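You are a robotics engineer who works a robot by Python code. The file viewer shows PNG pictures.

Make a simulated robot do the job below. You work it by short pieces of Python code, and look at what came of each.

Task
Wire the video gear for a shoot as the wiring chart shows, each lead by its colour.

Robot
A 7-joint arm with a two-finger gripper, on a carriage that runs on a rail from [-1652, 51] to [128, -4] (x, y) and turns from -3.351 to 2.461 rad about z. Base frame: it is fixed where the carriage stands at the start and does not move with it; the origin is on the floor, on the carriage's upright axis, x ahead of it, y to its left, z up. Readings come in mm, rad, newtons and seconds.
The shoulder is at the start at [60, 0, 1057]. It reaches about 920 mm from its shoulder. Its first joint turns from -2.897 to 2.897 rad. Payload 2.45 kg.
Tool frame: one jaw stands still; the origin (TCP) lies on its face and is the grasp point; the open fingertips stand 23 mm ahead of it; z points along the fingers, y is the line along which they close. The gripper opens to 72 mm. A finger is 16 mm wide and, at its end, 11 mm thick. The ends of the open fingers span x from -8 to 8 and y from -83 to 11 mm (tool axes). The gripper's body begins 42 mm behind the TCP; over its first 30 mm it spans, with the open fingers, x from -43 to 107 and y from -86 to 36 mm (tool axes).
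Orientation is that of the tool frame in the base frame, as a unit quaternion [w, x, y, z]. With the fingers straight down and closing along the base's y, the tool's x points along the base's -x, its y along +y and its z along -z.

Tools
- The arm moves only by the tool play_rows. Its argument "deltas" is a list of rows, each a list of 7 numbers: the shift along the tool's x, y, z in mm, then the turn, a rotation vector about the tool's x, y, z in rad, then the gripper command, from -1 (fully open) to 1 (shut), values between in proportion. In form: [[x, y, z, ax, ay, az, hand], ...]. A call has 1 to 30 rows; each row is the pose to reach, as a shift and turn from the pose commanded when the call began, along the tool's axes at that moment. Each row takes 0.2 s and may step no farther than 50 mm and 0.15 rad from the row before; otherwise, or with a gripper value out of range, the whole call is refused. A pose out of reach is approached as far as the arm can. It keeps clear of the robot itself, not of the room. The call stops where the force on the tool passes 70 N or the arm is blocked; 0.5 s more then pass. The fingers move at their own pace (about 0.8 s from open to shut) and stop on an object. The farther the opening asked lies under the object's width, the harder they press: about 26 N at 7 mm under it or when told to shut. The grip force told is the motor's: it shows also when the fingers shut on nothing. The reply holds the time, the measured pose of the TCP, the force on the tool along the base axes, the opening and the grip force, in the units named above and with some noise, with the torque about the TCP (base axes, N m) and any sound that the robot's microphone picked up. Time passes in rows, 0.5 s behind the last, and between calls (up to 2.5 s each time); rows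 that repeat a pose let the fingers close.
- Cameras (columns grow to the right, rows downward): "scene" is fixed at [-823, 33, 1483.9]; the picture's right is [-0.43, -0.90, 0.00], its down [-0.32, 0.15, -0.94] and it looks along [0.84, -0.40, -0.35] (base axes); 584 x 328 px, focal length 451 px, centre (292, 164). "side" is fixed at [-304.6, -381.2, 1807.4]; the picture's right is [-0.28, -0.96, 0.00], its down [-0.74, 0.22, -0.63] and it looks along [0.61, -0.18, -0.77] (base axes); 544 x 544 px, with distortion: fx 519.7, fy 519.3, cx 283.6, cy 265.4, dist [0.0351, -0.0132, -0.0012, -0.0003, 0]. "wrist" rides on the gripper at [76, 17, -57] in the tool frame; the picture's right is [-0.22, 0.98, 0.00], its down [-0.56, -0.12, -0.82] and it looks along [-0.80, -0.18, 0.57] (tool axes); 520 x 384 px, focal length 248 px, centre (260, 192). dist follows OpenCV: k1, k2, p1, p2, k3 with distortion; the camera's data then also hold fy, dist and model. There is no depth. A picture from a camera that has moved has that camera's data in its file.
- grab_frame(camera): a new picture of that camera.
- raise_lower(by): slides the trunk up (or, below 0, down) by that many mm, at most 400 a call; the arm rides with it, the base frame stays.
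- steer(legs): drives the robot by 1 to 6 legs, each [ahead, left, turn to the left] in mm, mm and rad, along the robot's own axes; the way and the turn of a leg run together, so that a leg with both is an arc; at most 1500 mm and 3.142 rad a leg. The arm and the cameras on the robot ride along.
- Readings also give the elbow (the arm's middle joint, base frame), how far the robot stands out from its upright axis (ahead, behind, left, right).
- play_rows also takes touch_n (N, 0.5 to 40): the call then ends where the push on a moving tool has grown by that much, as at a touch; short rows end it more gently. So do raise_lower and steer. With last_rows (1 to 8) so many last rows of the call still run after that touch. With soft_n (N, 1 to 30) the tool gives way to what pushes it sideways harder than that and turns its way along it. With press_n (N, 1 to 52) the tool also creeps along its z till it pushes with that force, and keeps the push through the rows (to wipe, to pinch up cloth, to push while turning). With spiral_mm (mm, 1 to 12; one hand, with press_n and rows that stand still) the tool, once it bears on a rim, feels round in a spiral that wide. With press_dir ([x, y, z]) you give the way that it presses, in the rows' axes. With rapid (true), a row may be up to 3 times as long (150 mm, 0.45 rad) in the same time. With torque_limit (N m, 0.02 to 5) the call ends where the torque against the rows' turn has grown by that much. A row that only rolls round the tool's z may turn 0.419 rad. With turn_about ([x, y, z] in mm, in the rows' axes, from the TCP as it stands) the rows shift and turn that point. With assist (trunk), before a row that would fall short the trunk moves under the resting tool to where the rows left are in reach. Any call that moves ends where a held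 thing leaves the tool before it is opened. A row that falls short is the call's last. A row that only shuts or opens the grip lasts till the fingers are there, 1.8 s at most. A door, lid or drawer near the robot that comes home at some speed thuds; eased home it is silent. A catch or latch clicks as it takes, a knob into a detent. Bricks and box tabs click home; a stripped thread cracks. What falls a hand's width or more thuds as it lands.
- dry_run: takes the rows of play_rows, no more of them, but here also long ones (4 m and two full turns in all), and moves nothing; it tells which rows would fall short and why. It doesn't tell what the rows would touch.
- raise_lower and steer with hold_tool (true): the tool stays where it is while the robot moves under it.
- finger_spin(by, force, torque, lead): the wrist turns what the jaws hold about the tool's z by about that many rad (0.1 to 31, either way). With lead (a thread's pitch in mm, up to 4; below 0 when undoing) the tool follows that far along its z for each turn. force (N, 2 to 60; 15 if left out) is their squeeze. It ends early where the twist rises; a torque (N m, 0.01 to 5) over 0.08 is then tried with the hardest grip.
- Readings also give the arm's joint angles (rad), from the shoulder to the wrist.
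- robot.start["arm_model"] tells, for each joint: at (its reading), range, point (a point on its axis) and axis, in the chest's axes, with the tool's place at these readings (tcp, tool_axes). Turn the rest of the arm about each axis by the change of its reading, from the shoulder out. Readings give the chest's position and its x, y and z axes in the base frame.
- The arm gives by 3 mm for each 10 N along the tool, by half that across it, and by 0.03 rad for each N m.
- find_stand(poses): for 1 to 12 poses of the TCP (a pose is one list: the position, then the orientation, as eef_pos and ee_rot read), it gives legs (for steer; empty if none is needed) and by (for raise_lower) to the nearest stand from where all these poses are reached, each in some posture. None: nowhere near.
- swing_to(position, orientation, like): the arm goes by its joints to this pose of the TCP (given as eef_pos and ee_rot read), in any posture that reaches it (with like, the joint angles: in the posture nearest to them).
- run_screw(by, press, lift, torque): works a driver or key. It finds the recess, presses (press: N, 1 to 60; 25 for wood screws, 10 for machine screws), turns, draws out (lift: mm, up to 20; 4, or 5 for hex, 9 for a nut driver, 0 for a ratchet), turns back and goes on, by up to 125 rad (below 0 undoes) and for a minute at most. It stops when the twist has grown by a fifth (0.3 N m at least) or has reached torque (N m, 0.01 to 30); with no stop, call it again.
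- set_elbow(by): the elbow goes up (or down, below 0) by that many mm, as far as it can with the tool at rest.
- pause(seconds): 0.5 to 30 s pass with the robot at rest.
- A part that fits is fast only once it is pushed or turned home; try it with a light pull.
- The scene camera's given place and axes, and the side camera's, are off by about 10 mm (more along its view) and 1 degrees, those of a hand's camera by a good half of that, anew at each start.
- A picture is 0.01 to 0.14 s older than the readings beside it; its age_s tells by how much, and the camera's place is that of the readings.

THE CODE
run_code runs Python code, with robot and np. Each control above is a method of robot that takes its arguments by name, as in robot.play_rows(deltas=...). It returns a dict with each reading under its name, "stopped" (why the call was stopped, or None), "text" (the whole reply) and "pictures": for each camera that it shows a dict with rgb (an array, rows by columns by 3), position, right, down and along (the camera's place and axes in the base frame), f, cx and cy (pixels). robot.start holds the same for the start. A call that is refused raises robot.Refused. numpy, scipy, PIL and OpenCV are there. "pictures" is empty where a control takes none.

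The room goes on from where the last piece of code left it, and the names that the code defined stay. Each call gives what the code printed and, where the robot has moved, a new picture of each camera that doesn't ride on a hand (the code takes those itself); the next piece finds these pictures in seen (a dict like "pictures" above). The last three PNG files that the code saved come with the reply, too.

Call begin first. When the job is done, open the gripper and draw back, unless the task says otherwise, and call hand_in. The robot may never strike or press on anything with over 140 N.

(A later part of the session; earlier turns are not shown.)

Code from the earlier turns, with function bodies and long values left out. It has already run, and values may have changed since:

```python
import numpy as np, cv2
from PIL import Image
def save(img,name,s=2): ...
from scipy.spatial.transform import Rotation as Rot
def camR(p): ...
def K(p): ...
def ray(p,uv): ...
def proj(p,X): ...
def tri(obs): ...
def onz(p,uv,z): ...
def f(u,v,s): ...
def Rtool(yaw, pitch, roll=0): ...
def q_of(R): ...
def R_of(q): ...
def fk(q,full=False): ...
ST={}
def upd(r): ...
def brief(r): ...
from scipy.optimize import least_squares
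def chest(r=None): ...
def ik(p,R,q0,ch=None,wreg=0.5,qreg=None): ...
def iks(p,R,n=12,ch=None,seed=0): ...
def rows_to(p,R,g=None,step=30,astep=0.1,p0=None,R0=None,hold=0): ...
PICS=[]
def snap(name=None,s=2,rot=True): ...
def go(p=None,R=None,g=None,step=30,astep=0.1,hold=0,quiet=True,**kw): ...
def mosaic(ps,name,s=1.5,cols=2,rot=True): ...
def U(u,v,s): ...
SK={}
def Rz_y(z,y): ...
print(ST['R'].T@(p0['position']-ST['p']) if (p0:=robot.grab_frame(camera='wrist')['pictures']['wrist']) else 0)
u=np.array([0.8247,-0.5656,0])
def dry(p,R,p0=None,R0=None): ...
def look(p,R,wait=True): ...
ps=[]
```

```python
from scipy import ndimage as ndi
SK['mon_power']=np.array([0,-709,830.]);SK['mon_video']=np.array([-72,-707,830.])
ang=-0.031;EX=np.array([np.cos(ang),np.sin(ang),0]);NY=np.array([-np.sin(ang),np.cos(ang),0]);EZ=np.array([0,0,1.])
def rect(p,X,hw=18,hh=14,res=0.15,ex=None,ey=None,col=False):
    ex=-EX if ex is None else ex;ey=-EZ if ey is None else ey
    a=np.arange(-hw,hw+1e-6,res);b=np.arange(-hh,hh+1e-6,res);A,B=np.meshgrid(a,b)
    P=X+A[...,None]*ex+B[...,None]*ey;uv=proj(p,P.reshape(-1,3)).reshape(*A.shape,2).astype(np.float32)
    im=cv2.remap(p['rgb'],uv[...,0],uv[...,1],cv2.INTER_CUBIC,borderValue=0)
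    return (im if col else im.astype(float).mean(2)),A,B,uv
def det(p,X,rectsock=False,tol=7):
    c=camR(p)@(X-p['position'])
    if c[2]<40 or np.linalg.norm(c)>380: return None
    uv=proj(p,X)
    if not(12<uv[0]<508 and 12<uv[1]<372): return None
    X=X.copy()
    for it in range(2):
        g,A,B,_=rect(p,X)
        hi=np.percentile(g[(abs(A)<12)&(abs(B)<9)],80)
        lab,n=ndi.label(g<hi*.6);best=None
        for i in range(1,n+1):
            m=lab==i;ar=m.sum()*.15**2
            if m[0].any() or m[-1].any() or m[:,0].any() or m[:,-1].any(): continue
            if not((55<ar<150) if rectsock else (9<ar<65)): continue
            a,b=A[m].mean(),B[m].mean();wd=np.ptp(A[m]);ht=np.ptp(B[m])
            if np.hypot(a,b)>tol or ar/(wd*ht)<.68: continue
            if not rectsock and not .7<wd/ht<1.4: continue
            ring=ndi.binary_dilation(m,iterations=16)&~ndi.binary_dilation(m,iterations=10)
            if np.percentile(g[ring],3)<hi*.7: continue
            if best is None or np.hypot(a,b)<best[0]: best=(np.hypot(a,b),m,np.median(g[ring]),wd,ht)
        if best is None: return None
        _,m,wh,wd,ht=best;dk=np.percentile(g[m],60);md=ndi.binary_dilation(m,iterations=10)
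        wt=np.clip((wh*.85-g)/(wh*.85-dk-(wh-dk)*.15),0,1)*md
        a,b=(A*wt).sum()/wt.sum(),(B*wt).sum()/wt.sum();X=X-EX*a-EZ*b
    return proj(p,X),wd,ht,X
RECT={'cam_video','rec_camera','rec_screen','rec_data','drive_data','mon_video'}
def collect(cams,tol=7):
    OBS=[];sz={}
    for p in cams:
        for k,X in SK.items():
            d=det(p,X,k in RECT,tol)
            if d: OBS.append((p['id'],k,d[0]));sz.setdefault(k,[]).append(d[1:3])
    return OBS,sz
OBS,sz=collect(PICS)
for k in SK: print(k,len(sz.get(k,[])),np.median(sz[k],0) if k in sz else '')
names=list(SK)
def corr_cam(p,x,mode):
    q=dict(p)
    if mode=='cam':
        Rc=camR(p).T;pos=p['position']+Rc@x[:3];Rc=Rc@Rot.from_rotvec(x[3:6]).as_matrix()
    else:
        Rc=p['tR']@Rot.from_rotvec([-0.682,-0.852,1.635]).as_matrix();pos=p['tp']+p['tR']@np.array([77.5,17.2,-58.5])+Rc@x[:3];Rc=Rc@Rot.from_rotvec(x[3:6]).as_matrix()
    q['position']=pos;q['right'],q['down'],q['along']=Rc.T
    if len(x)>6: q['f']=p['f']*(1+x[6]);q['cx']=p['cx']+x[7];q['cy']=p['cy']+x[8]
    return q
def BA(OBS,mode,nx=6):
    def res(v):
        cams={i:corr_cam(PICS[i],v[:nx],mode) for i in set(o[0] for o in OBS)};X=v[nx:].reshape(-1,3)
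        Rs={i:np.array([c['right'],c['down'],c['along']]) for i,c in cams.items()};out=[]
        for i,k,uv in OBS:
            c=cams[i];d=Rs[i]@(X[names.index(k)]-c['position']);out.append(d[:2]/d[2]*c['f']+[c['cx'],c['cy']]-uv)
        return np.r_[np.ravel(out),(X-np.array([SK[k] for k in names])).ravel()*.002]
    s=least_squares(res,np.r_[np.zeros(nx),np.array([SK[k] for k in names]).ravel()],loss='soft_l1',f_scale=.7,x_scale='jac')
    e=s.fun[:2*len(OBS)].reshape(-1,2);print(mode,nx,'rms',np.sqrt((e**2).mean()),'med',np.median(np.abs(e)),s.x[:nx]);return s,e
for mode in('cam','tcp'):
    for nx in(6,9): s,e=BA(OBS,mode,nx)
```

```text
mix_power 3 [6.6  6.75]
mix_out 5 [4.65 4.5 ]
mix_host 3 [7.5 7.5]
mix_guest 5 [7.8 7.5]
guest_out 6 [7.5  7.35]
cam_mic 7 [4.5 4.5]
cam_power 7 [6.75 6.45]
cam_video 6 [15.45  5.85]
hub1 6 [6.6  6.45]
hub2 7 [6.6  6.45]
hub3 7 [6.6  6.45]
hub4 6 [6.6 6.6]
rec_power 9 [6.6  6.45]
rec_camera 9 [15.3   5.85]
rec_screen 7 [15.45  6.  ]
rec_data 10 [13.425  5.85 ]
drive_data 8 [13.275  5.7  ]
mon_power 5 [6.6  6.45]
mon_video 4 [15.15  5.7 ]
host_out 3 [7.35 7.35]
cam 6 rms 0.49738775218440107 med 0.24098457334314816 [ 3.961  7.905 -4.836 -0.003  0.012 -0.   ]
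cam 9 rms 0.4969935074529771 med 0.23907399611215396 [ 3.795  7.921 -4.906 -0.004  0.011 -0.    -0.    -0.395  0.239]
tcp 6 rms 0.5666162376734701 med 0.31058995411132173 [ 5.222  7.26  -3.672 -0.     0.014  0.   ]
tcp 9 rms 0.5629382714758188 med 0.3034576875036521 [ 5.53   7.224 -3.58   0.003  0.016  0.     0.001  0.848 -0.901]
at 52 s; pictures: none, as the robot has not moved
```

```python
s1,e1=BA(OBS,'cam',6);s2,e2=BA(OBS,'tcp',6)
ids=np.array([o[0] for o in OBS])
for p in PICS:
    m=ids==p['id']
    print(p['id'],m.sum(),e1[m].mean(0),e1[m].std(0),'|',e2[m].mean(0),p['tR'].T@(p['position']-p['tp']),1000*(Rot.from_matrix(p['tR'].T@camR(p).T)*Rot.from_rotvec([-0.682,-0.852,1.635]).inv()).as_rotvec())
for k,X,Y in zip(names,s1.x[6:].reshape(-1,3),s2.x[6:].reshape(-1,3)): print(k,X,Y-X)
def overlay(p,polys,name,s=3,box=None,cols=None):
    im=cv2.resize(np.ascontiguousarray(p['rgb'][::-1,::-1]),None,fx=s,fy=s,interpolation=cv2.INTER_CUBIC)
    for j,P in enumerate(polys):
        uv=np.atleast_2d(proj(p,P));uv=((np.array([519,383])-uv)+.5)*s-.5
        col=cols[j] if cols else (0,255,0)
        if len(uv)==1: cv2.circle(im,tuple(int(round(a*16)) for a in uv[0]),40,col,1,cv2.LINE_AA,4)
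        else: cv2.polylines(im,[np.round(uv*16).astype(np.int32)],False,col,1,cv2.LINE_AA,4)
    if box: im=im[int(box[1]*s):int(box[3]*s),int(box[0]*s):int(box[2]*s)]
    if name: Image.fromarray(im).save(name)
    return im
p=corr_cam(PICS[12],s1.x[:6],'cam')
def T(p,P): return p['tp']+np.array(P,float)@p['tR'].T
pad=lambda y:[[8,y,-30],[8,y,23],[-8,y,23],[-8,y,-30]]
overlay(p,[T(p,pad(0)),T(p,pad(11)),T(p,pad(-72.1))],'a.png',5,(200,100,520,300))
```

```text
cam 6 rms 0.49738775218440107 med 0.24098457334314816 [ 3.961  7.905 -4.836 -0.003  0.012 -0.   ]
tcp 6 rms 0.5666162376734701 med 0.31058995411132173 [ 5.222  7.26  -3.672 -0.     0.014  0.   ]
0 6 [0.151 0.027] [0.185 0.134] | [-0.258 -0.154] [ 78.659  17.089 -58.623] [-0.702  1.516  1.023]
1 5 [ 0.174 -0.909] [0.209 0.26 ] | [-0.282 -0.645] [ 76.761  16.418 -58.02 ] [-0.116  0.672 -0.696]
2 7 [0.044 0.935] [0.075 0.222] | [ 0.264 -0.142] [ 78.204  17.471 -57.538] [0.224 0.453 0.509]
3 8 [-0.67   0.234] [0.778 0.197] | [-0.237  0.206] [ 79.384  18.07  -59.788] [-1.621  0.351  1.178]
4 8 [ 0.414 -0.384] [0.299 0.125] | [-0.036  0.179] [ 77.949  15.704 -59.133] [-3.493 -0.883 -1.942]
5 8 [0.094 0.046] [0.274 0.112] | [-0.691  0.808] [ 76.434  17.252 -58.241] [ 2.762 -0.474  0.975]
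6 6 [-0.19  -0.422] [0.261 0.187] | [-0.145  0.078] [ 77.105  17.917 -58.555] [ 0.052 -0.823  0.176]
7 5 [-0.101  0.277] [0.161 0.195] | [0.339 0.227] [ 76.478  17.613 -57.898] [-1.753 -0.536 -1.515]
8 4 [-0.172  0.674] [0.076 0.396] | [ 0.002 -0.335] [ 76.039  17.838 -56.834] [-0.162  1.308 -1.508]
9 8 [ 0.28  -0.002] [0.18  0.193] | [-0.089  0.226] [ 77.248  17.211 -58.453] [0.919 0.297 0.291]
10 5 [-0.05  -0.295] [0.321 0.277] | [ 0.022 -0.467] [ 77.59   16.551 -59.332] [-4.125  0.691  0.704]
11 6 [-0.255 -0.252] [0.182 0.136] | [-0.8   -0.316] [ 76.953  15.749 -58.811] [-3.325  1.01  -1.134]
12 8 [-0.079  0.053] [0.19  0.196] | [ 1.137 -0.613] [ 76.454  17.951 -56.862] [-2.271 -1.676 -1.184]
13 3 [0.912 0.385] [0.156 0.022] | [ 0.069 -0.054] [ 77.098  17.545 -57.962] [ 0.541 -2.512  0.637]
14 5 [0.36  0.616] [0.321 0.225] | [-0.468  0.875] [ 77.512  16.865 -58.872] [ 0.368 -0.388  1.306]
15 6 [-0.247  0.091] [0.256 0.166] | [ 1.11  -0.648] [ 78.129  17.583 -56.873] [-2.548 -0.913 -1.867]
16 6 [ 0.016 -0.935] [0.125 0.195] | [-0.052  0.293] [ 76.701  16.886 -59.186] [ 1.071  0.926 -0.448]
17 4 [-0.058 -0.072] [0.159 0.013] | [0.298 0.019] [ 76.619  16.875 -58.154] [-1.672  1.154 -0.585]
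18 4 [-0.335 -0.515] [0.212 0.509] | [ 0.342 -0.338] [ 77.209  17.22  -59.775] [ 2.321 -1.201 -2.217]
19 4 [ 0.257 -0.124] [0.137 0.239] | [-0.722 -0.027] [ 77.024  15.531 -58.674] [ 0.517  1.733 -0.851]
20 3 [0.27  0.692] [0.697 0.413] | [0.257 0.618] [ 77.824  16.833 -58.484] [ 0.74  -0.189 -0.933]
21 2 [-0.35   1.465] [0.279 0.045] | [0.184 0.984] [ 75.522  18.901 -57.166] [-2.085 -1.819 -2.24 ]
22 2 [-0.512 -0.371] [0.309 0.477] | [-0.166 -0.003] [ 77.755  16.742 -59.048] [-0.95   1.567  0.759]
mix_power [ 758.472 -735.692  895.268] [ 0.669  0.855 -1.503]
mix_out [ 699.205 -734.532  895.368] [ 0.587  1.034 -1.38 ]
mix_host [ 758.251 -735.055  840.326] [ 0.725  0.648 -0.949]
mix_guest [ 699.159 -734.428  840.315] [ 0.616  1.028 -0.928]
guest_out [ 618.997 -731.415  840.606] [ 1.358  0.819 -1.058]
cam_mic [ 542.254 -729.259  840.321] [ 1.754  0.691 -0.947]
cam_power [ 494.425 -727.321  840.654] [ 1.791 -0.815 -1.426]
cam_video [ 446.821 -725.888  840.462] [ 1.868 -0.999 -1.648]
hub1 [ 374.972 -724.263  894.964] [ 2.022 -1.606 -1.335]
hub2 [ 375.325 -723.314  840.388] [ 1.608 -1.89  -1.742]
hub3 [ 314.705 -722.294  840.248] [ 1.503  0.105 -0.507]
hub4 [ 314.669 -722.26   895.386] [ 1.692 -0.338 -1.073]
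rec_power [ 236.791 -720.06   895.028] [ 2.001 -1.248 -0.99 ]
rec_camera [ 236.718 -720.103  840.13 ] [ 2.066 -0.491 -0.823]
rec_screen [ 172.825 -718.502  895.33 ] [ 2.185  0.345 -1.006]
rec_data [ 172.805 -718.378  840.013] [ 2.048  0.34  -0.503]
drive_data [  89.894 -716.05   839.882] [ 2.341  0.047 -0.534]
mon_power [   5.308 -711.6    840.442] [ 1.755 -2.759 -2.029]
mon_video [ -64.229 -708.983  840.573] [ 0.54  -3.92  -2.904]
host_out [ 835.665 -735.433  840.976] [ 2.093 -0.826 -1.551]
at 52 s; pictures: a.png
```

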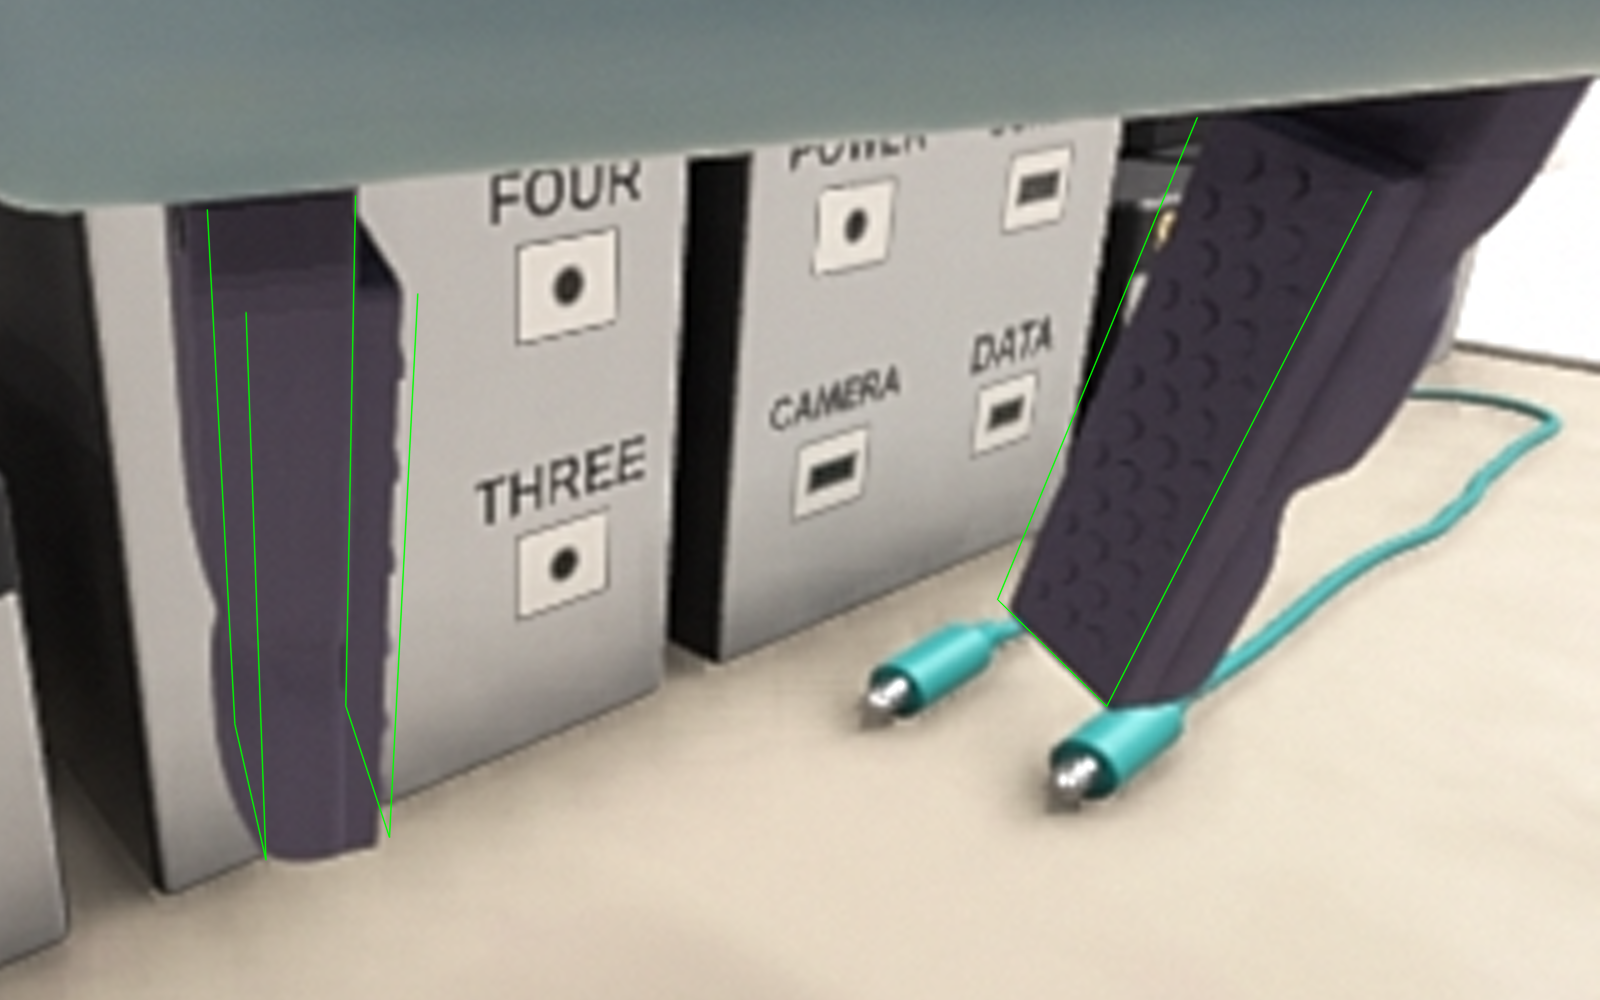

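```python
from scipy.sparse import lil_matrix
# nominal (as reported) camera mounting in the tool frame
NC_p=np.mean([p['tR'].T@(p['position']-p['tp']) for p in PICS],0)
NC_R=Rot.from_matrix([p['tR'].T@camR(p).T for p in PICS]).mean().as_matrix()
def fused(p):
    R1=camR(p).T@NC_R.T;R=Rot.from_matrix([R1,p['tR']]).mean().as_matrix()
    t1=p['position']-R@NC_p
    return .55*t1+.45*p['tp'],R
def mkcam(p,t,R,he):
    q=dict(p);Rc=R@Rot.from_rotvec(he[3:6]).as_matrix();q['position']=t+R@he[:3];q['right'],q['down'],q['along']=Rc.T;q['tp']=t;q['tR']=R;return q
HE=np.r_[NC_p+NC_R@s1.x[:3],Rot.from_matrix(NC_R@Rot.from_rotvec(s1.x[3:6]).as_matrix()).as_rotvec()]
for k,X in zip(names,s1.x[6:].reshape(-1,3)): SK[k]=X
def cc(p): return mkcam(p,*fused(p),HE)
def fullBA(OBS,fing=None):
    idl=sorted(set(o[0] for o in OBS));F={i:fused(PICS[i]) for i in idl};n=len(names)
    oi=np.array([idl.index(o[0]) for o in OBS]);ok=np.array([names.index(o[1]) for o in OBS]);UV=np.array([o[2] for o in OBS])
    F_t=np.array([F[i][0] for i in idl]);F_R=np.array([F[i][1] for i in idl]);X0=np.array([SK[k] for k in names])
    def res(v):
        he=v[:6];X=v[6:6+3*n].reshape(-1,3);D=v[6+3*n:].reshape(-1,6)
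        R=F_R@Rot.from_rotvec(D[:,3:]*1e-3).as_matrix();t=F_t+D[:,:3]
        Rh=Rot.from_rotvec(he[3:]).as_matrix();Rc=R@Rh;pc=t+R@he[:3]
        d=np.einsum('nji,nj->ni',Rc[oi],X[ok]-pc[oi]);e=d[:,:2]/d[:,2:]*247.8+[260,192]-UV
        out=[e.ravel()/.15,(D/[.45,.45,.45,1.2,1.2,1.2]).ravel(),(X-X0).ravel()/20]
        if fing:
            d=(np.array([a for a,b in fing])-he[:3])@Rh;out.append(((d[:,:2]/d[:,2:]*247.8+[260,192]-np.array([b for a,b in fing]))/1.0).ravel())
        return np.concatenate(out)
    s=least_squares(res,np.r_[HE,X0.ravel(),np.zeros(6*len(idl))],loss='soft_l1',f_scale=2,x_scale='jac')
    cov=np.linalg.inv(s.jac.T@s.jac);sd=np.sqrt(np.diag(cov))
    print('px rms',np.sqrt((s.fun[:2*len(OBS)]**2).mean())*.15,'HE',s.x[:6],'sd',sd[:3],sd[3:6]*1e3,'D rms',s.x[6+3*n:].reshape(-1,6).std(0))
    return s.x[:6],s.x[6:6+3*n].reshape(-1,3),sd[6:6+3*n].reshape(-1,3)
OBS,sz=collect([cc(p) for p in PICS],3);print(len(OBS))
he,X,sd=fullBA(OBS)
HE=he
for k,a,b in zip(names,X,sd): SK[k]=a;print(k,a,b)
```

```text
127
px rms 0.024343832947983365 HE [ 74.916  22.108 -66.988  -0.693  -0.846   1.628] sd [0.434 0.436 0.583] [1.144 1.167 0.647] D rms [0.272 0.264 0.361 0.395 0.28  0.475]
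mix_power [ 760.339 -737.223  894.741] [0.791 1.027 0.504]
mix_out [ 700.344 -735.233  894.78 ] [0.572 0.819 0.488]
mix_host [ 760.031 -736.608  839.845] [0.884 1.337 0.658]
mix_guest [ 700.3   -735.191  839.799] [0.574 0.849 0.529]
guest_out [ 620.369 -732.579  839.898] [0.481 0.719 0.495]
cam_mic [ 543.548 -730.087  839.968] [0.45  0.658 0.488]
cam_power [ 495.713 -728.715  839.982] [0.444 0.628 0.486]
cam_video [ 447.853 -727.294  839.927] [0.444 0.608 0.492]
hub1 [ 376.035 -724.996  894.899] [0.446 0.564 0.477]
hub2 [ 375.978 -725.086  839.951] [0.443 0.591 0.495]
hub3 [ 316.088 -723.219  839.967] [0.444 0.556 0.489]
hub4 [ 316.144 -723.274  894.941] [0.452 0.534 0.479]
rec_power [ 238.221 -720.959  894.924] [0.45  0.517 0.479]
rec_camera [ 238.205 -720.898  839.943] [0.447 0.54  0.487]
rec_screen [ 174.322 -719.037  894.938] [0.453 0.514 0.484]
rec_data [ 174.21  -718.948  839.927] [0.448 0.533 0.49 ]
drive_data [  91.318 -716.43   839.939] [0.455 0.537 0.502]
mon_power [   6.398 -713.787  839.961] [0.48  0.569 0.54 ]
mon_video [ -63.532 -711.646  839.925] [0.502 0.627 0.552]
host_out [ 839.271 -738.495  839.949] [1.578 1.649 0.746]
at 52 s; pictures: none, as the robot has not moved
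```

```python
Xs=np.array([SK[k] for k in names if k!='host_out']);cf=np.polyfit(Xs[:,0],Xs[:,1],1,w=1/np.array([sd[names.index(k)][1] for k in names if k!='host_out']));print(cf,np.polyval(cf,Xs[:,0])-Xs[:,1])
ang=np.arctan(cf[0]);EX=np.array([np.cos(ang),np.sin(ang),0]);NY=np.array([-np.sin(ang),np.cos(ang),0]);YAW=np.degrees(ang)-90
go([200,-560,1080],Rtool(-90,30));upd(robot.pause(seconds=.5));a=snap()
go([160,-480,1150],Rtool(-100,45));upd(robot.pause(seconds=.5));b=snap()
go([350,-480,1150],Rtool(-100,45));upd(robot.pause(seconds=.5));c=snap()
mosaic([a,b,c],'a.png',1.7)
go([350,-600,950],Rtool(-90,0))
go([350,-630,840],Rtool(-90,0),g=0.6)
r=go([350,-630,815],step=1.5,touch_n=3);brief(r)
r=upd(robot.pause(seconds=.5));brief(r);p=snap('b.png');print(fused(p)[0])
go([350,-630,900])
```

```text
[  -0.031 -713.6  ] [ 0.334  0.182 -0.271  0.141 -0.022 -0.162 -0.068 -0.024 -0.121 -0.03  -0.062 -0.009  0.062  0.002  0.098  0.012  0.033 -0.009 -0.008]
t=58.3 p=[350.3, -481.8, 1147.0] F=[-0.3, -0.9, 0.3] M=[-0.03, 0.04, 0.0] w=72.1 gf=0.0 stop=None joints allow a turn about the tool's z of: [1.571, -4.363]
t=65.8 p=[350.2, -629.6, 822.4] F=[0.0, 0.4, 0.1] M=[0.0, 0.02, 0.01] w=14.0 gf=0.1 stop=stopped in row 14: the force on the tool changed by as much as was asked; the commanded pose now lies on the row's line, as far along as the tool got joints allow a turn about the tool's z of: [4.014, -3.491] stopped in row 14: the force on the tool changed by as much as was asked; the commanded pose now lies on the row's line, as far along as the tool got
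t=65.8 p=[350.2, -629.6, 822.4] F=[0.0, 0.4, 0.1] M=[0.0, 0.02, 0.01] w=14.0 gf=0.1 stop=stopped in row 14: the force on the tool changed by as much as was asked; the commanded pose now lies on the row's line, as far along as the tool got joints allow a turn about the tool's z of: [4.014, -3.491] stopped in row 14: the force on the tool changed by as much as was asked; the commanded pose now lies on the row's line, as far along as the tool got
t=66.3 p=[350.2, -629.7, 822.4] F=[-0.4, 0.0, 0.2] M=[0.0, -0.02, -0.01] w=14.0 gf=0.0 stop=None mean force: [-0.3, -0.08, -0.04]
[ 350.693 -629.574  822.445]
at 67 s; pictures: scene, side, a.png, b.png
```

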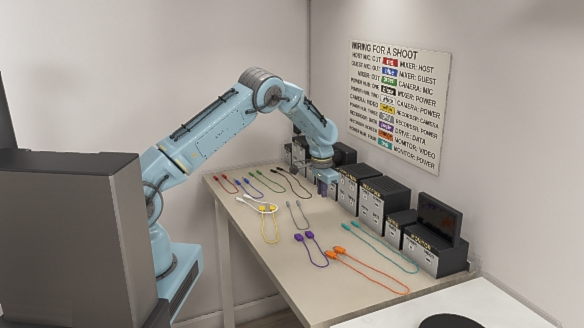

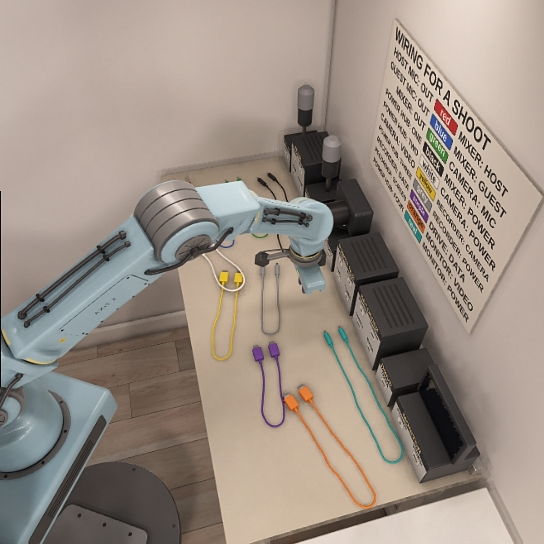

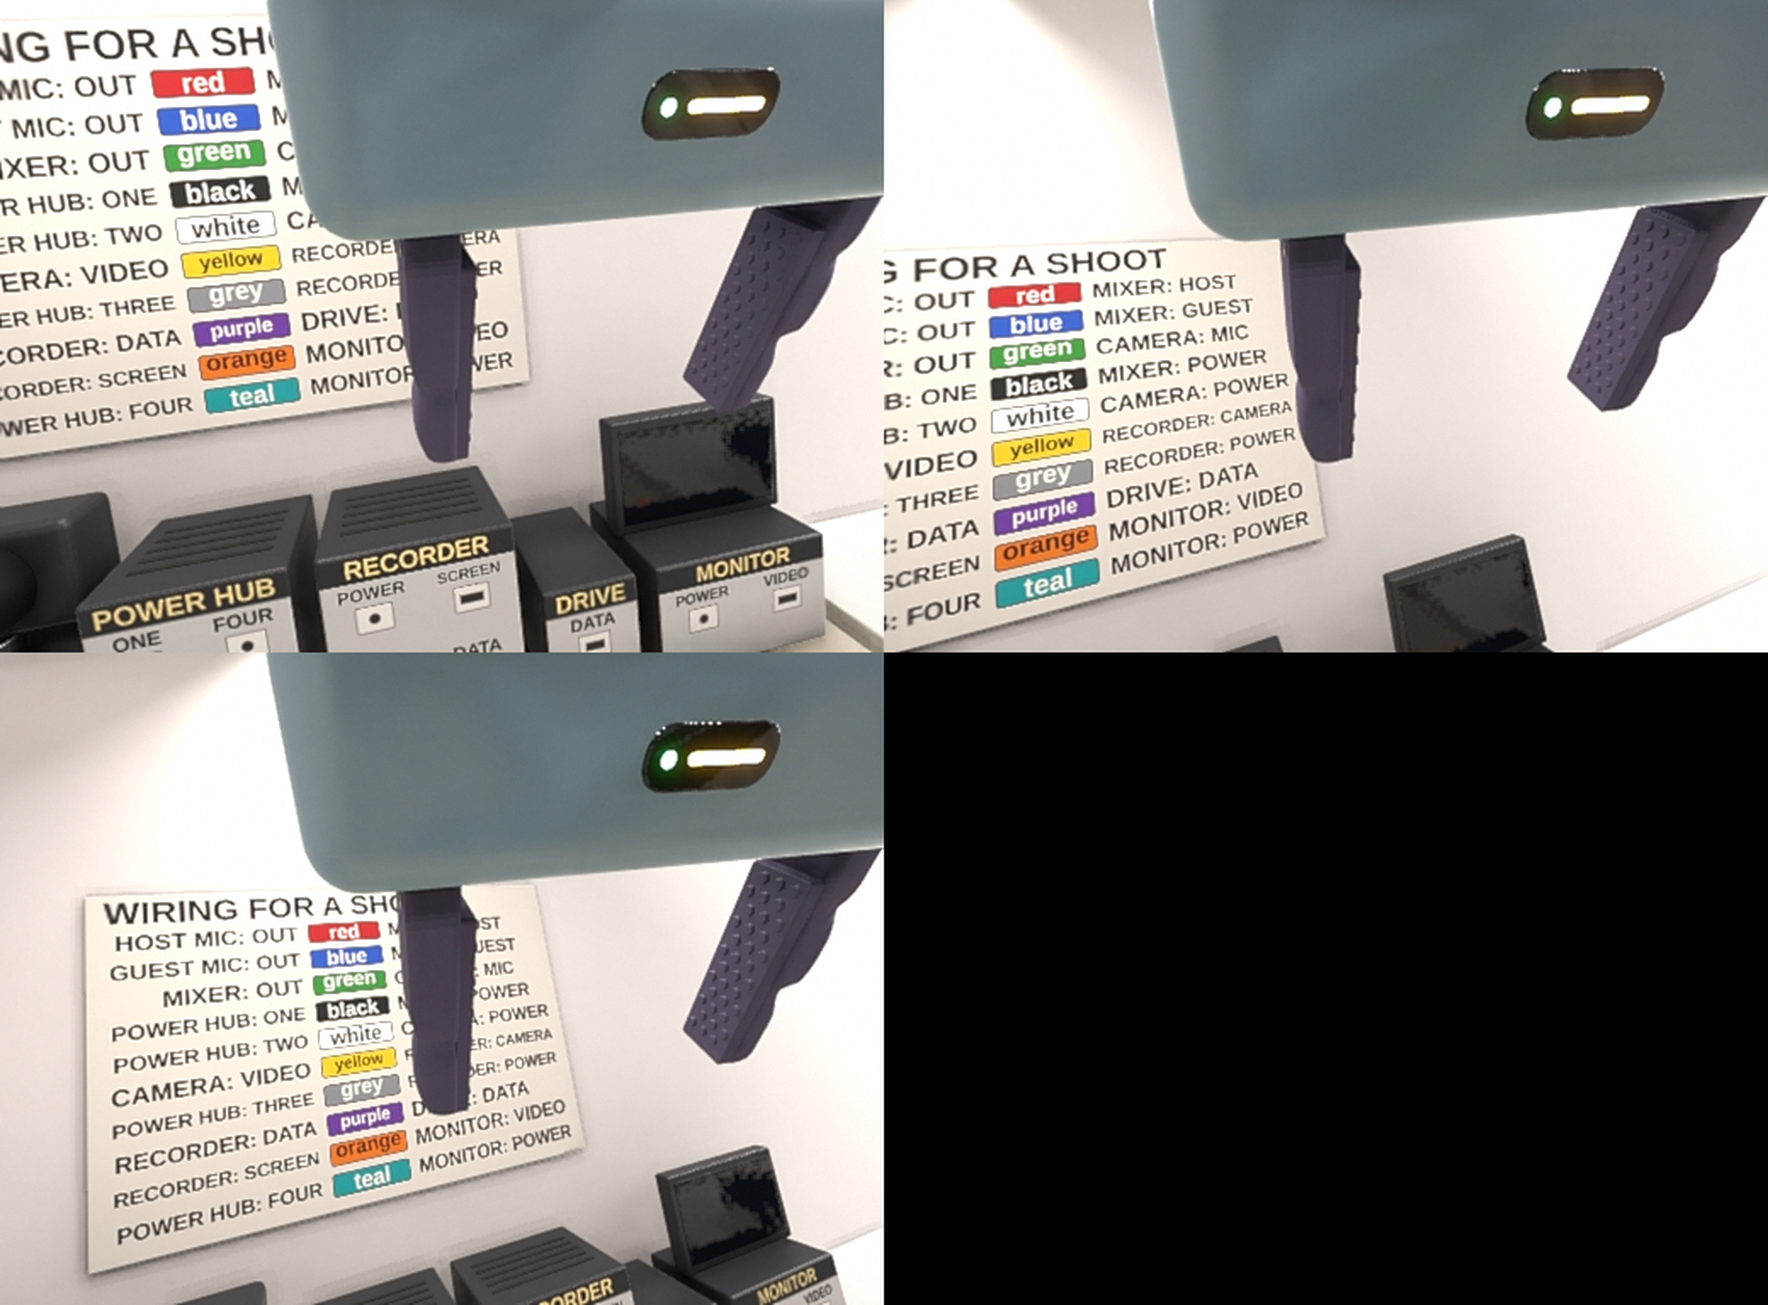

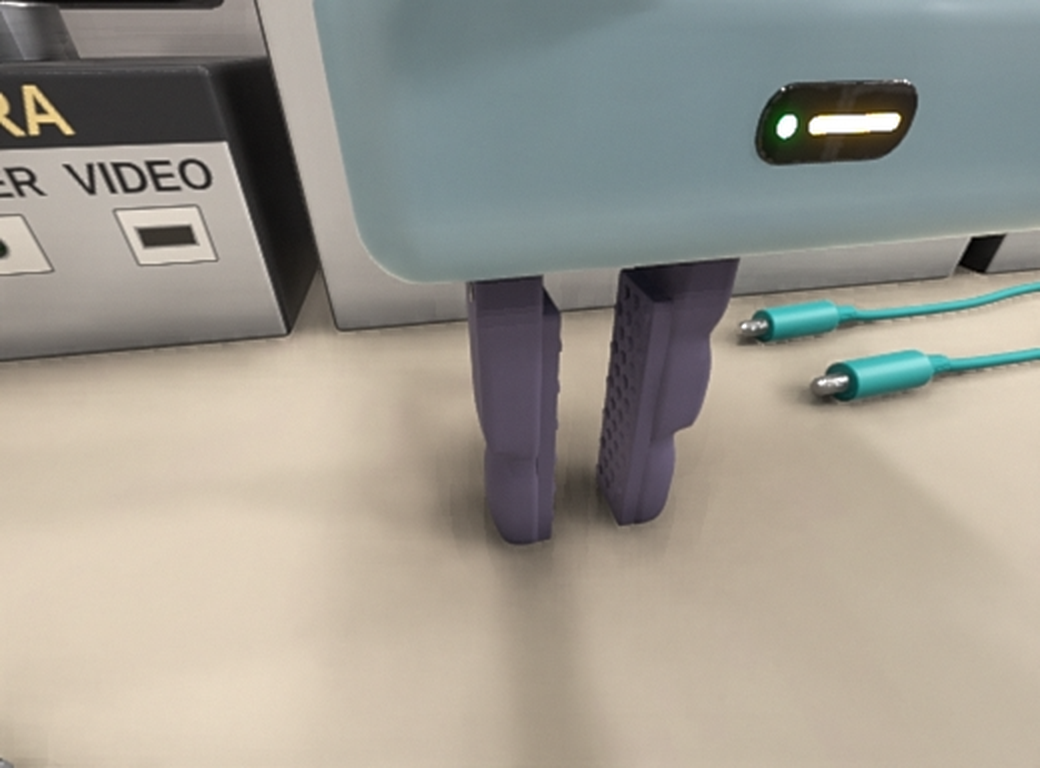

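```python
TZ=800.
for k in SK: SK[k][1]=np.polyval(cf,SK[k][0])
SK['host_out']=SK['mix_host']+EX*80
ps=[]
go([400,-560,920],Rtool(-90,0),g=-1)
for p,y,pt,ro in [([600,-440,900],-60,0,0),([740,-400,870],-60,5,0),([770,-400,860],-80,10,0),([790,-430,860],-20,15,0),([740,-520,860],-50,15,0),([480,-480,860],-90,0,0),([530,-500,860],-130,0,0),([250,-500,860],-90,0,0)]:
    k=look(p,Rtool(y,pt,ro))
    if k: ps.append(k);print(k['id'])
    print(ST['r']['joint angles'])
mosaic(ps[:4],'a.png',1.7);mosaic(ps[4:],'b.png',1.7)
```

```text
t=70.4 p=[597.6, -438.2, 901.4] F=[-0.1, -0.4, -0.3] M=[-0.01, -0.01, 0.02] w=71.5 gf=0.2 stop=None joints allow a turn about the tool's z of: [4.712, -3.491]
27
[0.375, 0.899, 0.363, 1.51, -0.639, 0.946, 0.323]
t=72.5 p=[742.2, -403.8, 869.6] F=[-0.2, 0.6, -0.8] M=[0.0, -0.01, -0.01] w=71.5 gf=0.0 stop=None joints allow a turn about the tool's z of: [3.665, -3.665]
28
[0.098, 1.107, 0.295, 1.117, -0.668, 1.045, 0.433]
29
[-0.017, 1.154, 0.178, 1.012, -0.674, 1.059, 0.817]
30
[0.171, 1.223, 0.478, 0.946, -0.766, 0.942, -0.232]
31
[0.218, 1.246, 0.349, 0.841, -0.752, 0.998, 0.14]
32
[0.52, 0.871, 0.232, 1.714, -0.501, 0.693, 0.696]
33
[0.365, 0.932, 0.082, 1.525, -0.302, 0.799, 1.215]
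34
[0.997, 0.777, 0.257, 1.979, -0.559, 0.511, 0.426]
at 88 s; pictures: scene, side, a.png, b.png
```

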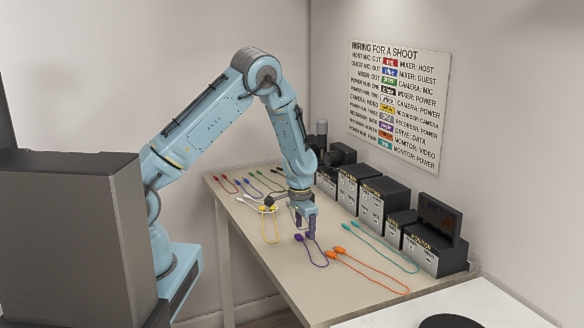

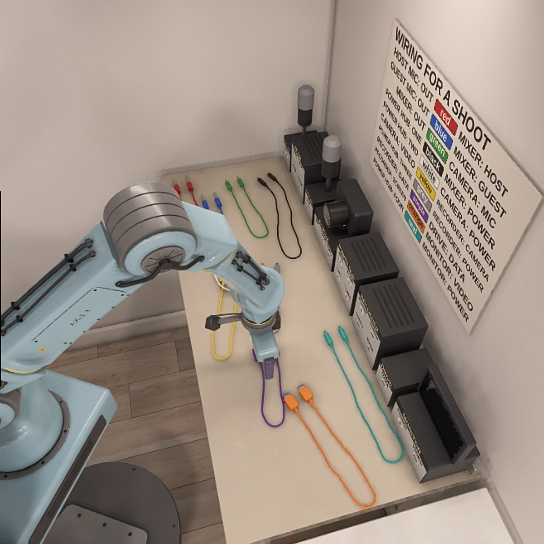

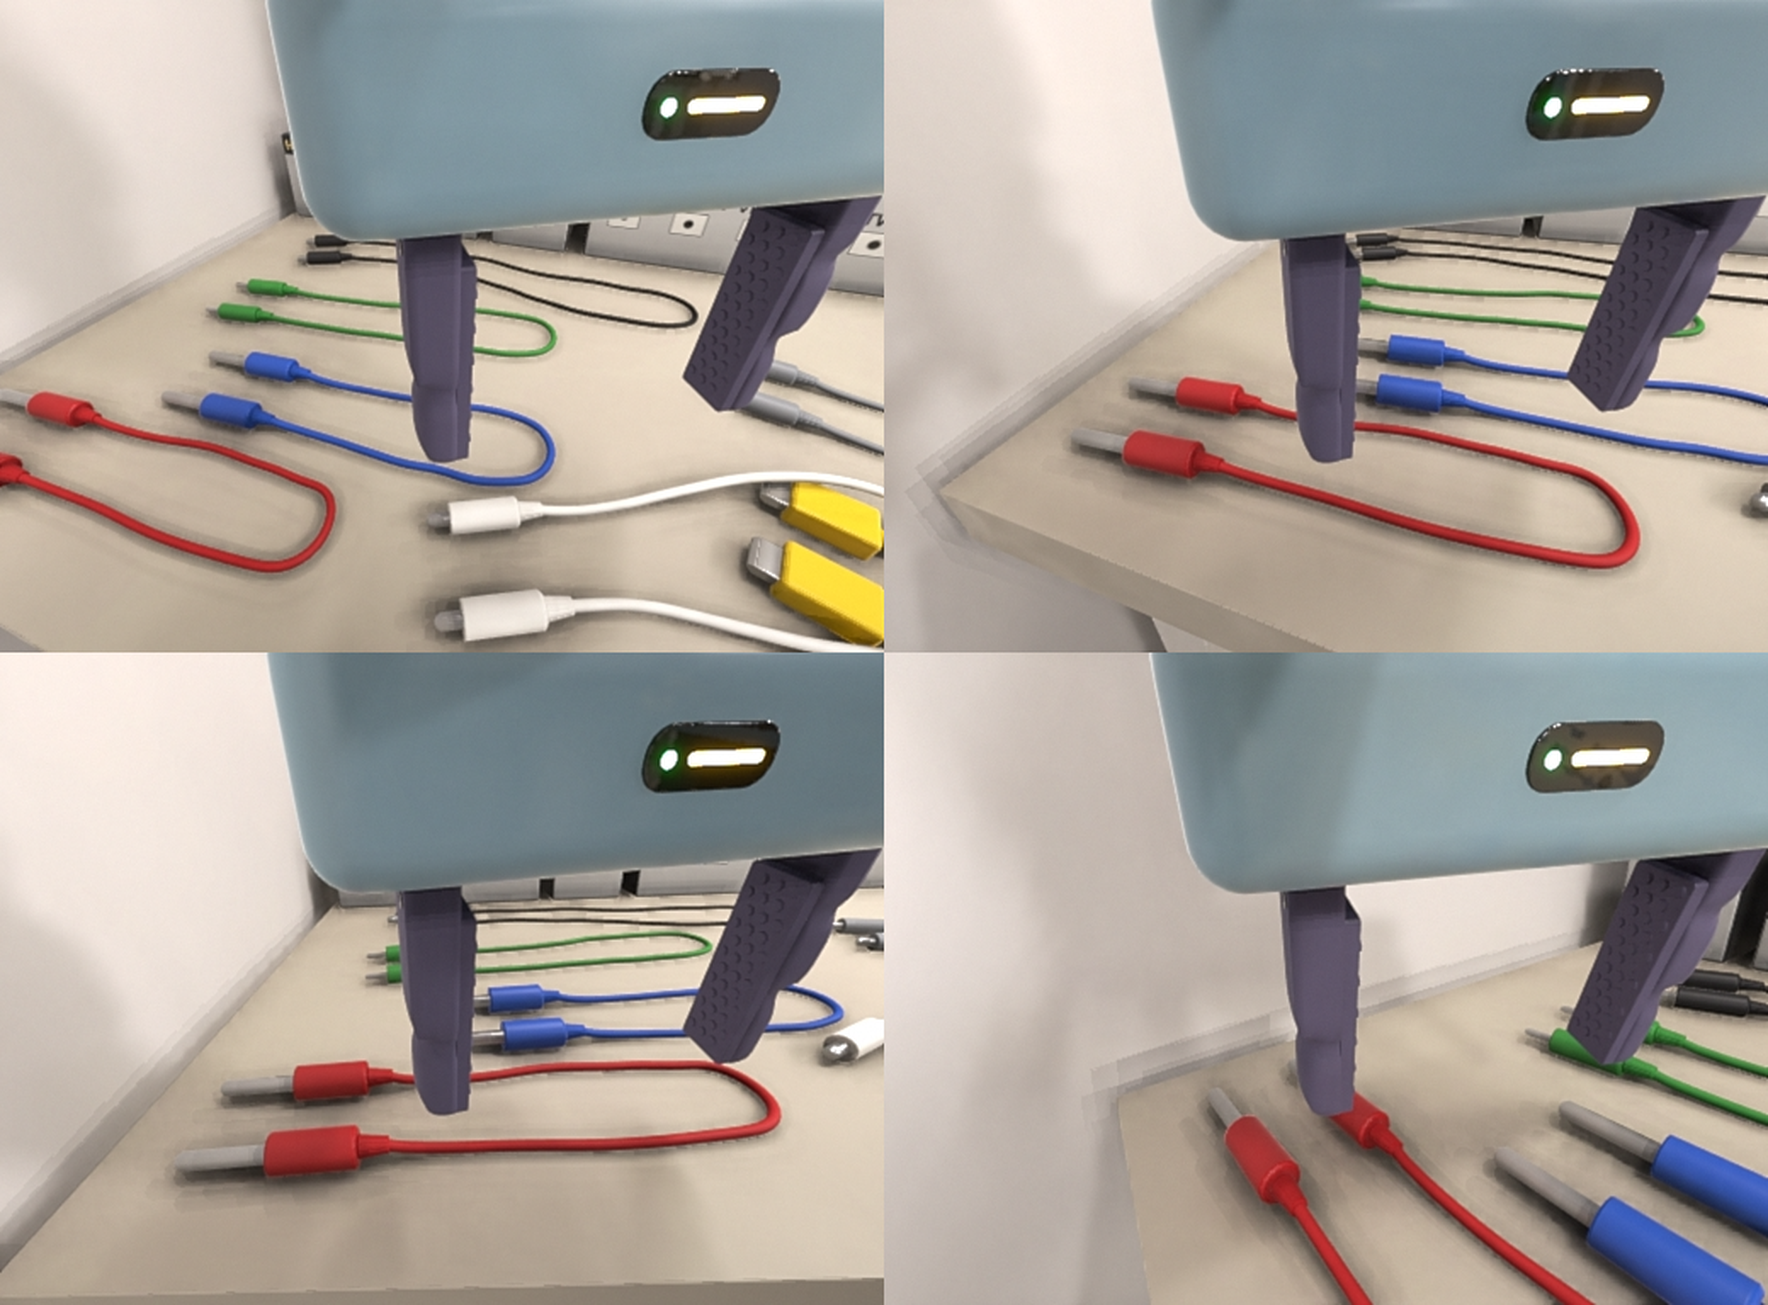

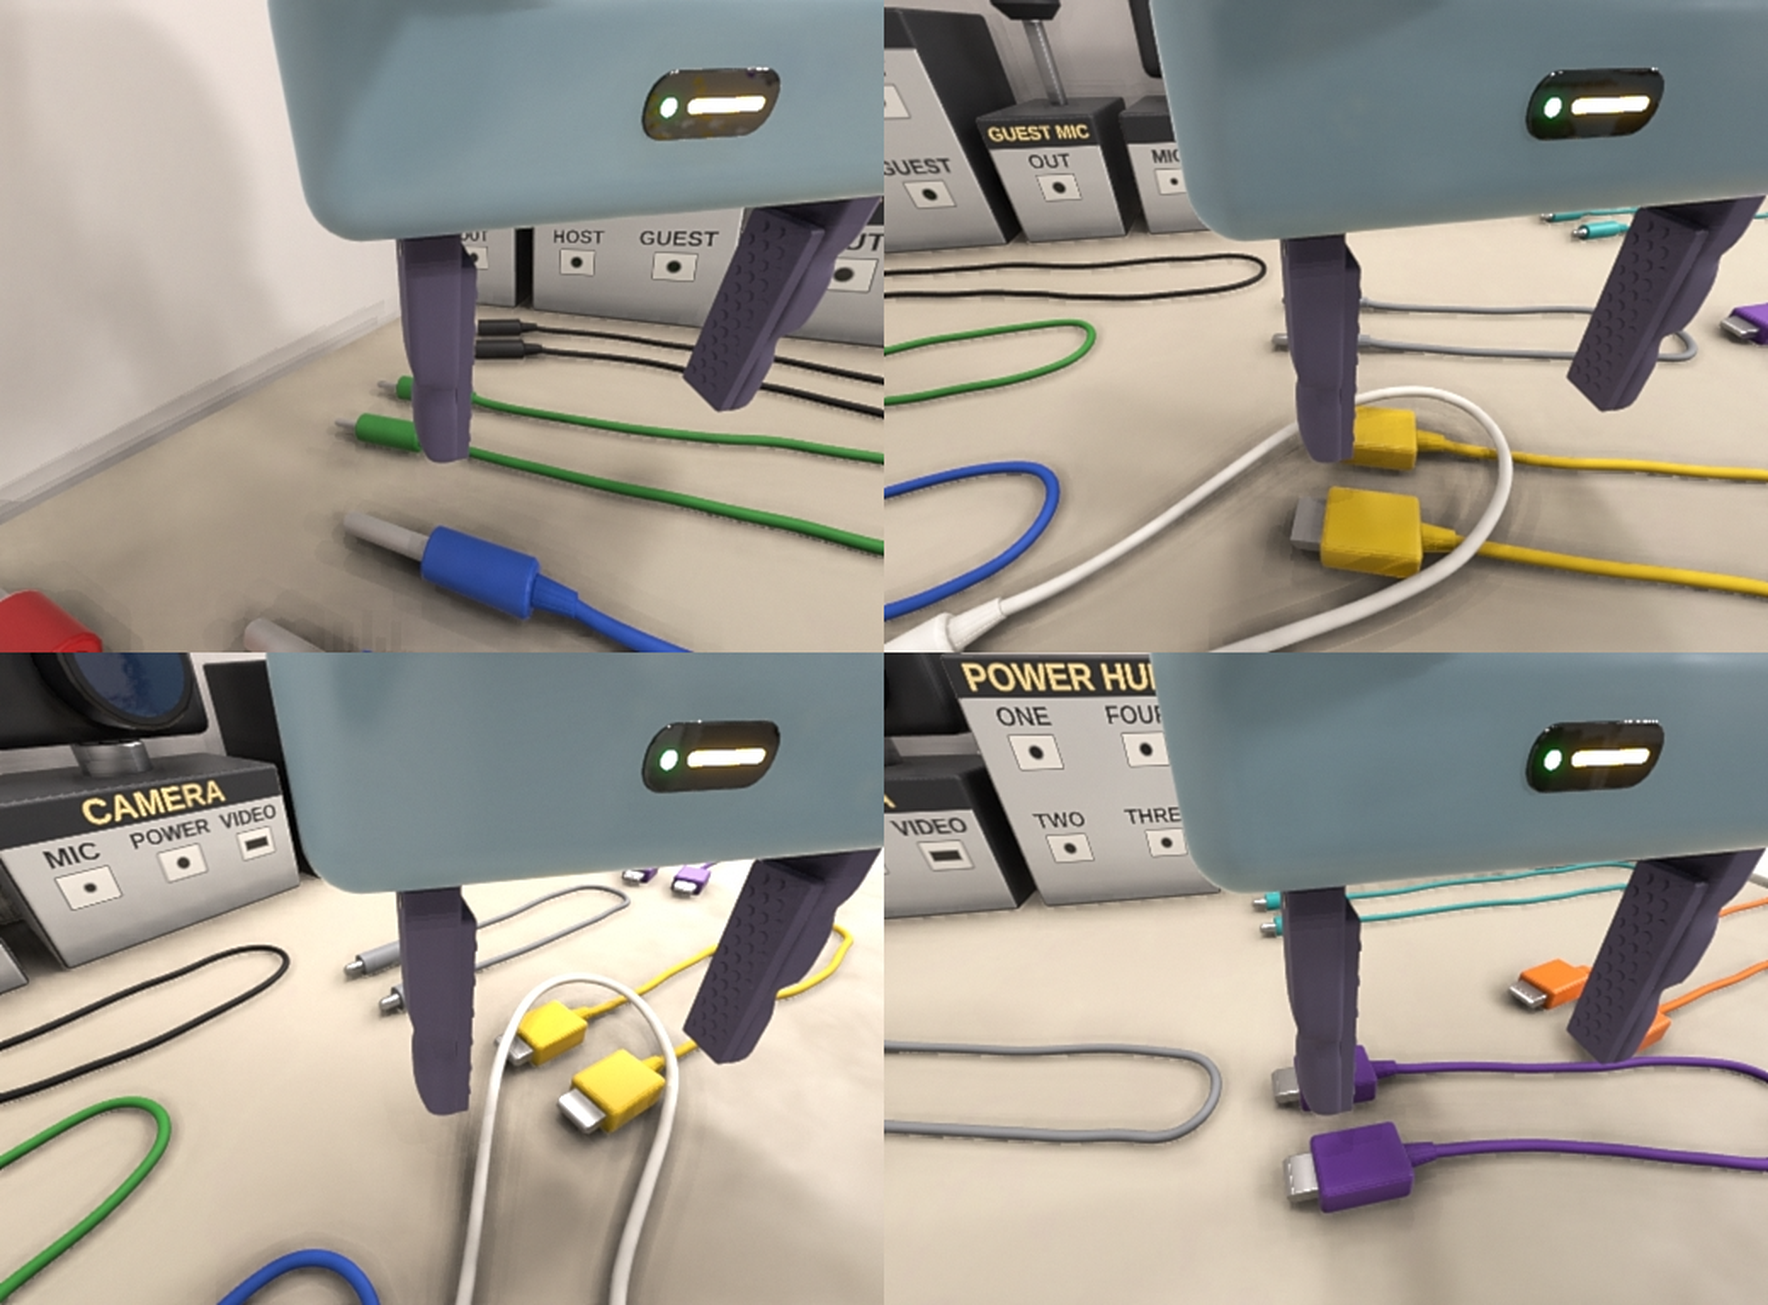

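```python
def ortho(p,c,z,hw=45,hh=30,res=0.12,grid=10,calib=True):
    q=cc(p) if calib else p
    im,A,B,_=rect(q,np.array([c[0],c[1],z],float),hw,hh,res,np.array([1.,0,0]),np.array([0,-1.,0]),True);im=im.copy()
    for x in np.arange(np.ceil((c[0]-hw)/grid)*grid,c[0]+hw,grid):
        u=int(round((x-c[0]+hw)/res));cv2.putText(im,str(int(x)),(u+2,12),0,.42,(0,0,255),1,cv2.LINE_AA)
        for y in np.arange(np.ceil((c[1]-hh)/grid)*grid,c[1]+hh,grid):
            v=int(round((c[1]+hh-y)/res));cv2.drawMarker(im,(u,v),(0,90,255),cv2.MARKER_CROSS,7,1)
    for y in np.arange(np.ceil((c[1]-hh)/grid)*grid,c[1]+hh,grid):
        v=int(round((c[1]+hh-y)/res));cv2.putText(im,str(int(y)),(0,v-2),0,.42,(0,0,255),1,cv2.LINE_AA)
    return im
def tile(ims,name,cols=2):
    ims=list(ims)
    while len(ims)%cols: ims.append(np.zeros_like(ims[0]))
    Image.fromarray(np.vstack([np.hstack(ims[i:i+cols]) for i in range(0,len(ims),cols)])).save(name)
tile([ortho(PICS[29],(820,-430),807),ortho(PICS[28],(820,-430),807),ortho(PICS[31],(735,-505),807),ortho(PICS[27],(735,-505),807),ortho(PICS[32],(480,-480),805),ortho(PICS[34],(250,-510),805)],'a.png')
tile([ortho(PICS[6],(790,-580),806),ortho(PICS[7],(790,-680),806),ortho(PICS[5],(470,-600),806),ortho(PICS[16],(250,-680),806)],'b.png')
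```

```text
at 88 s; pictures: a.png, b.png
```

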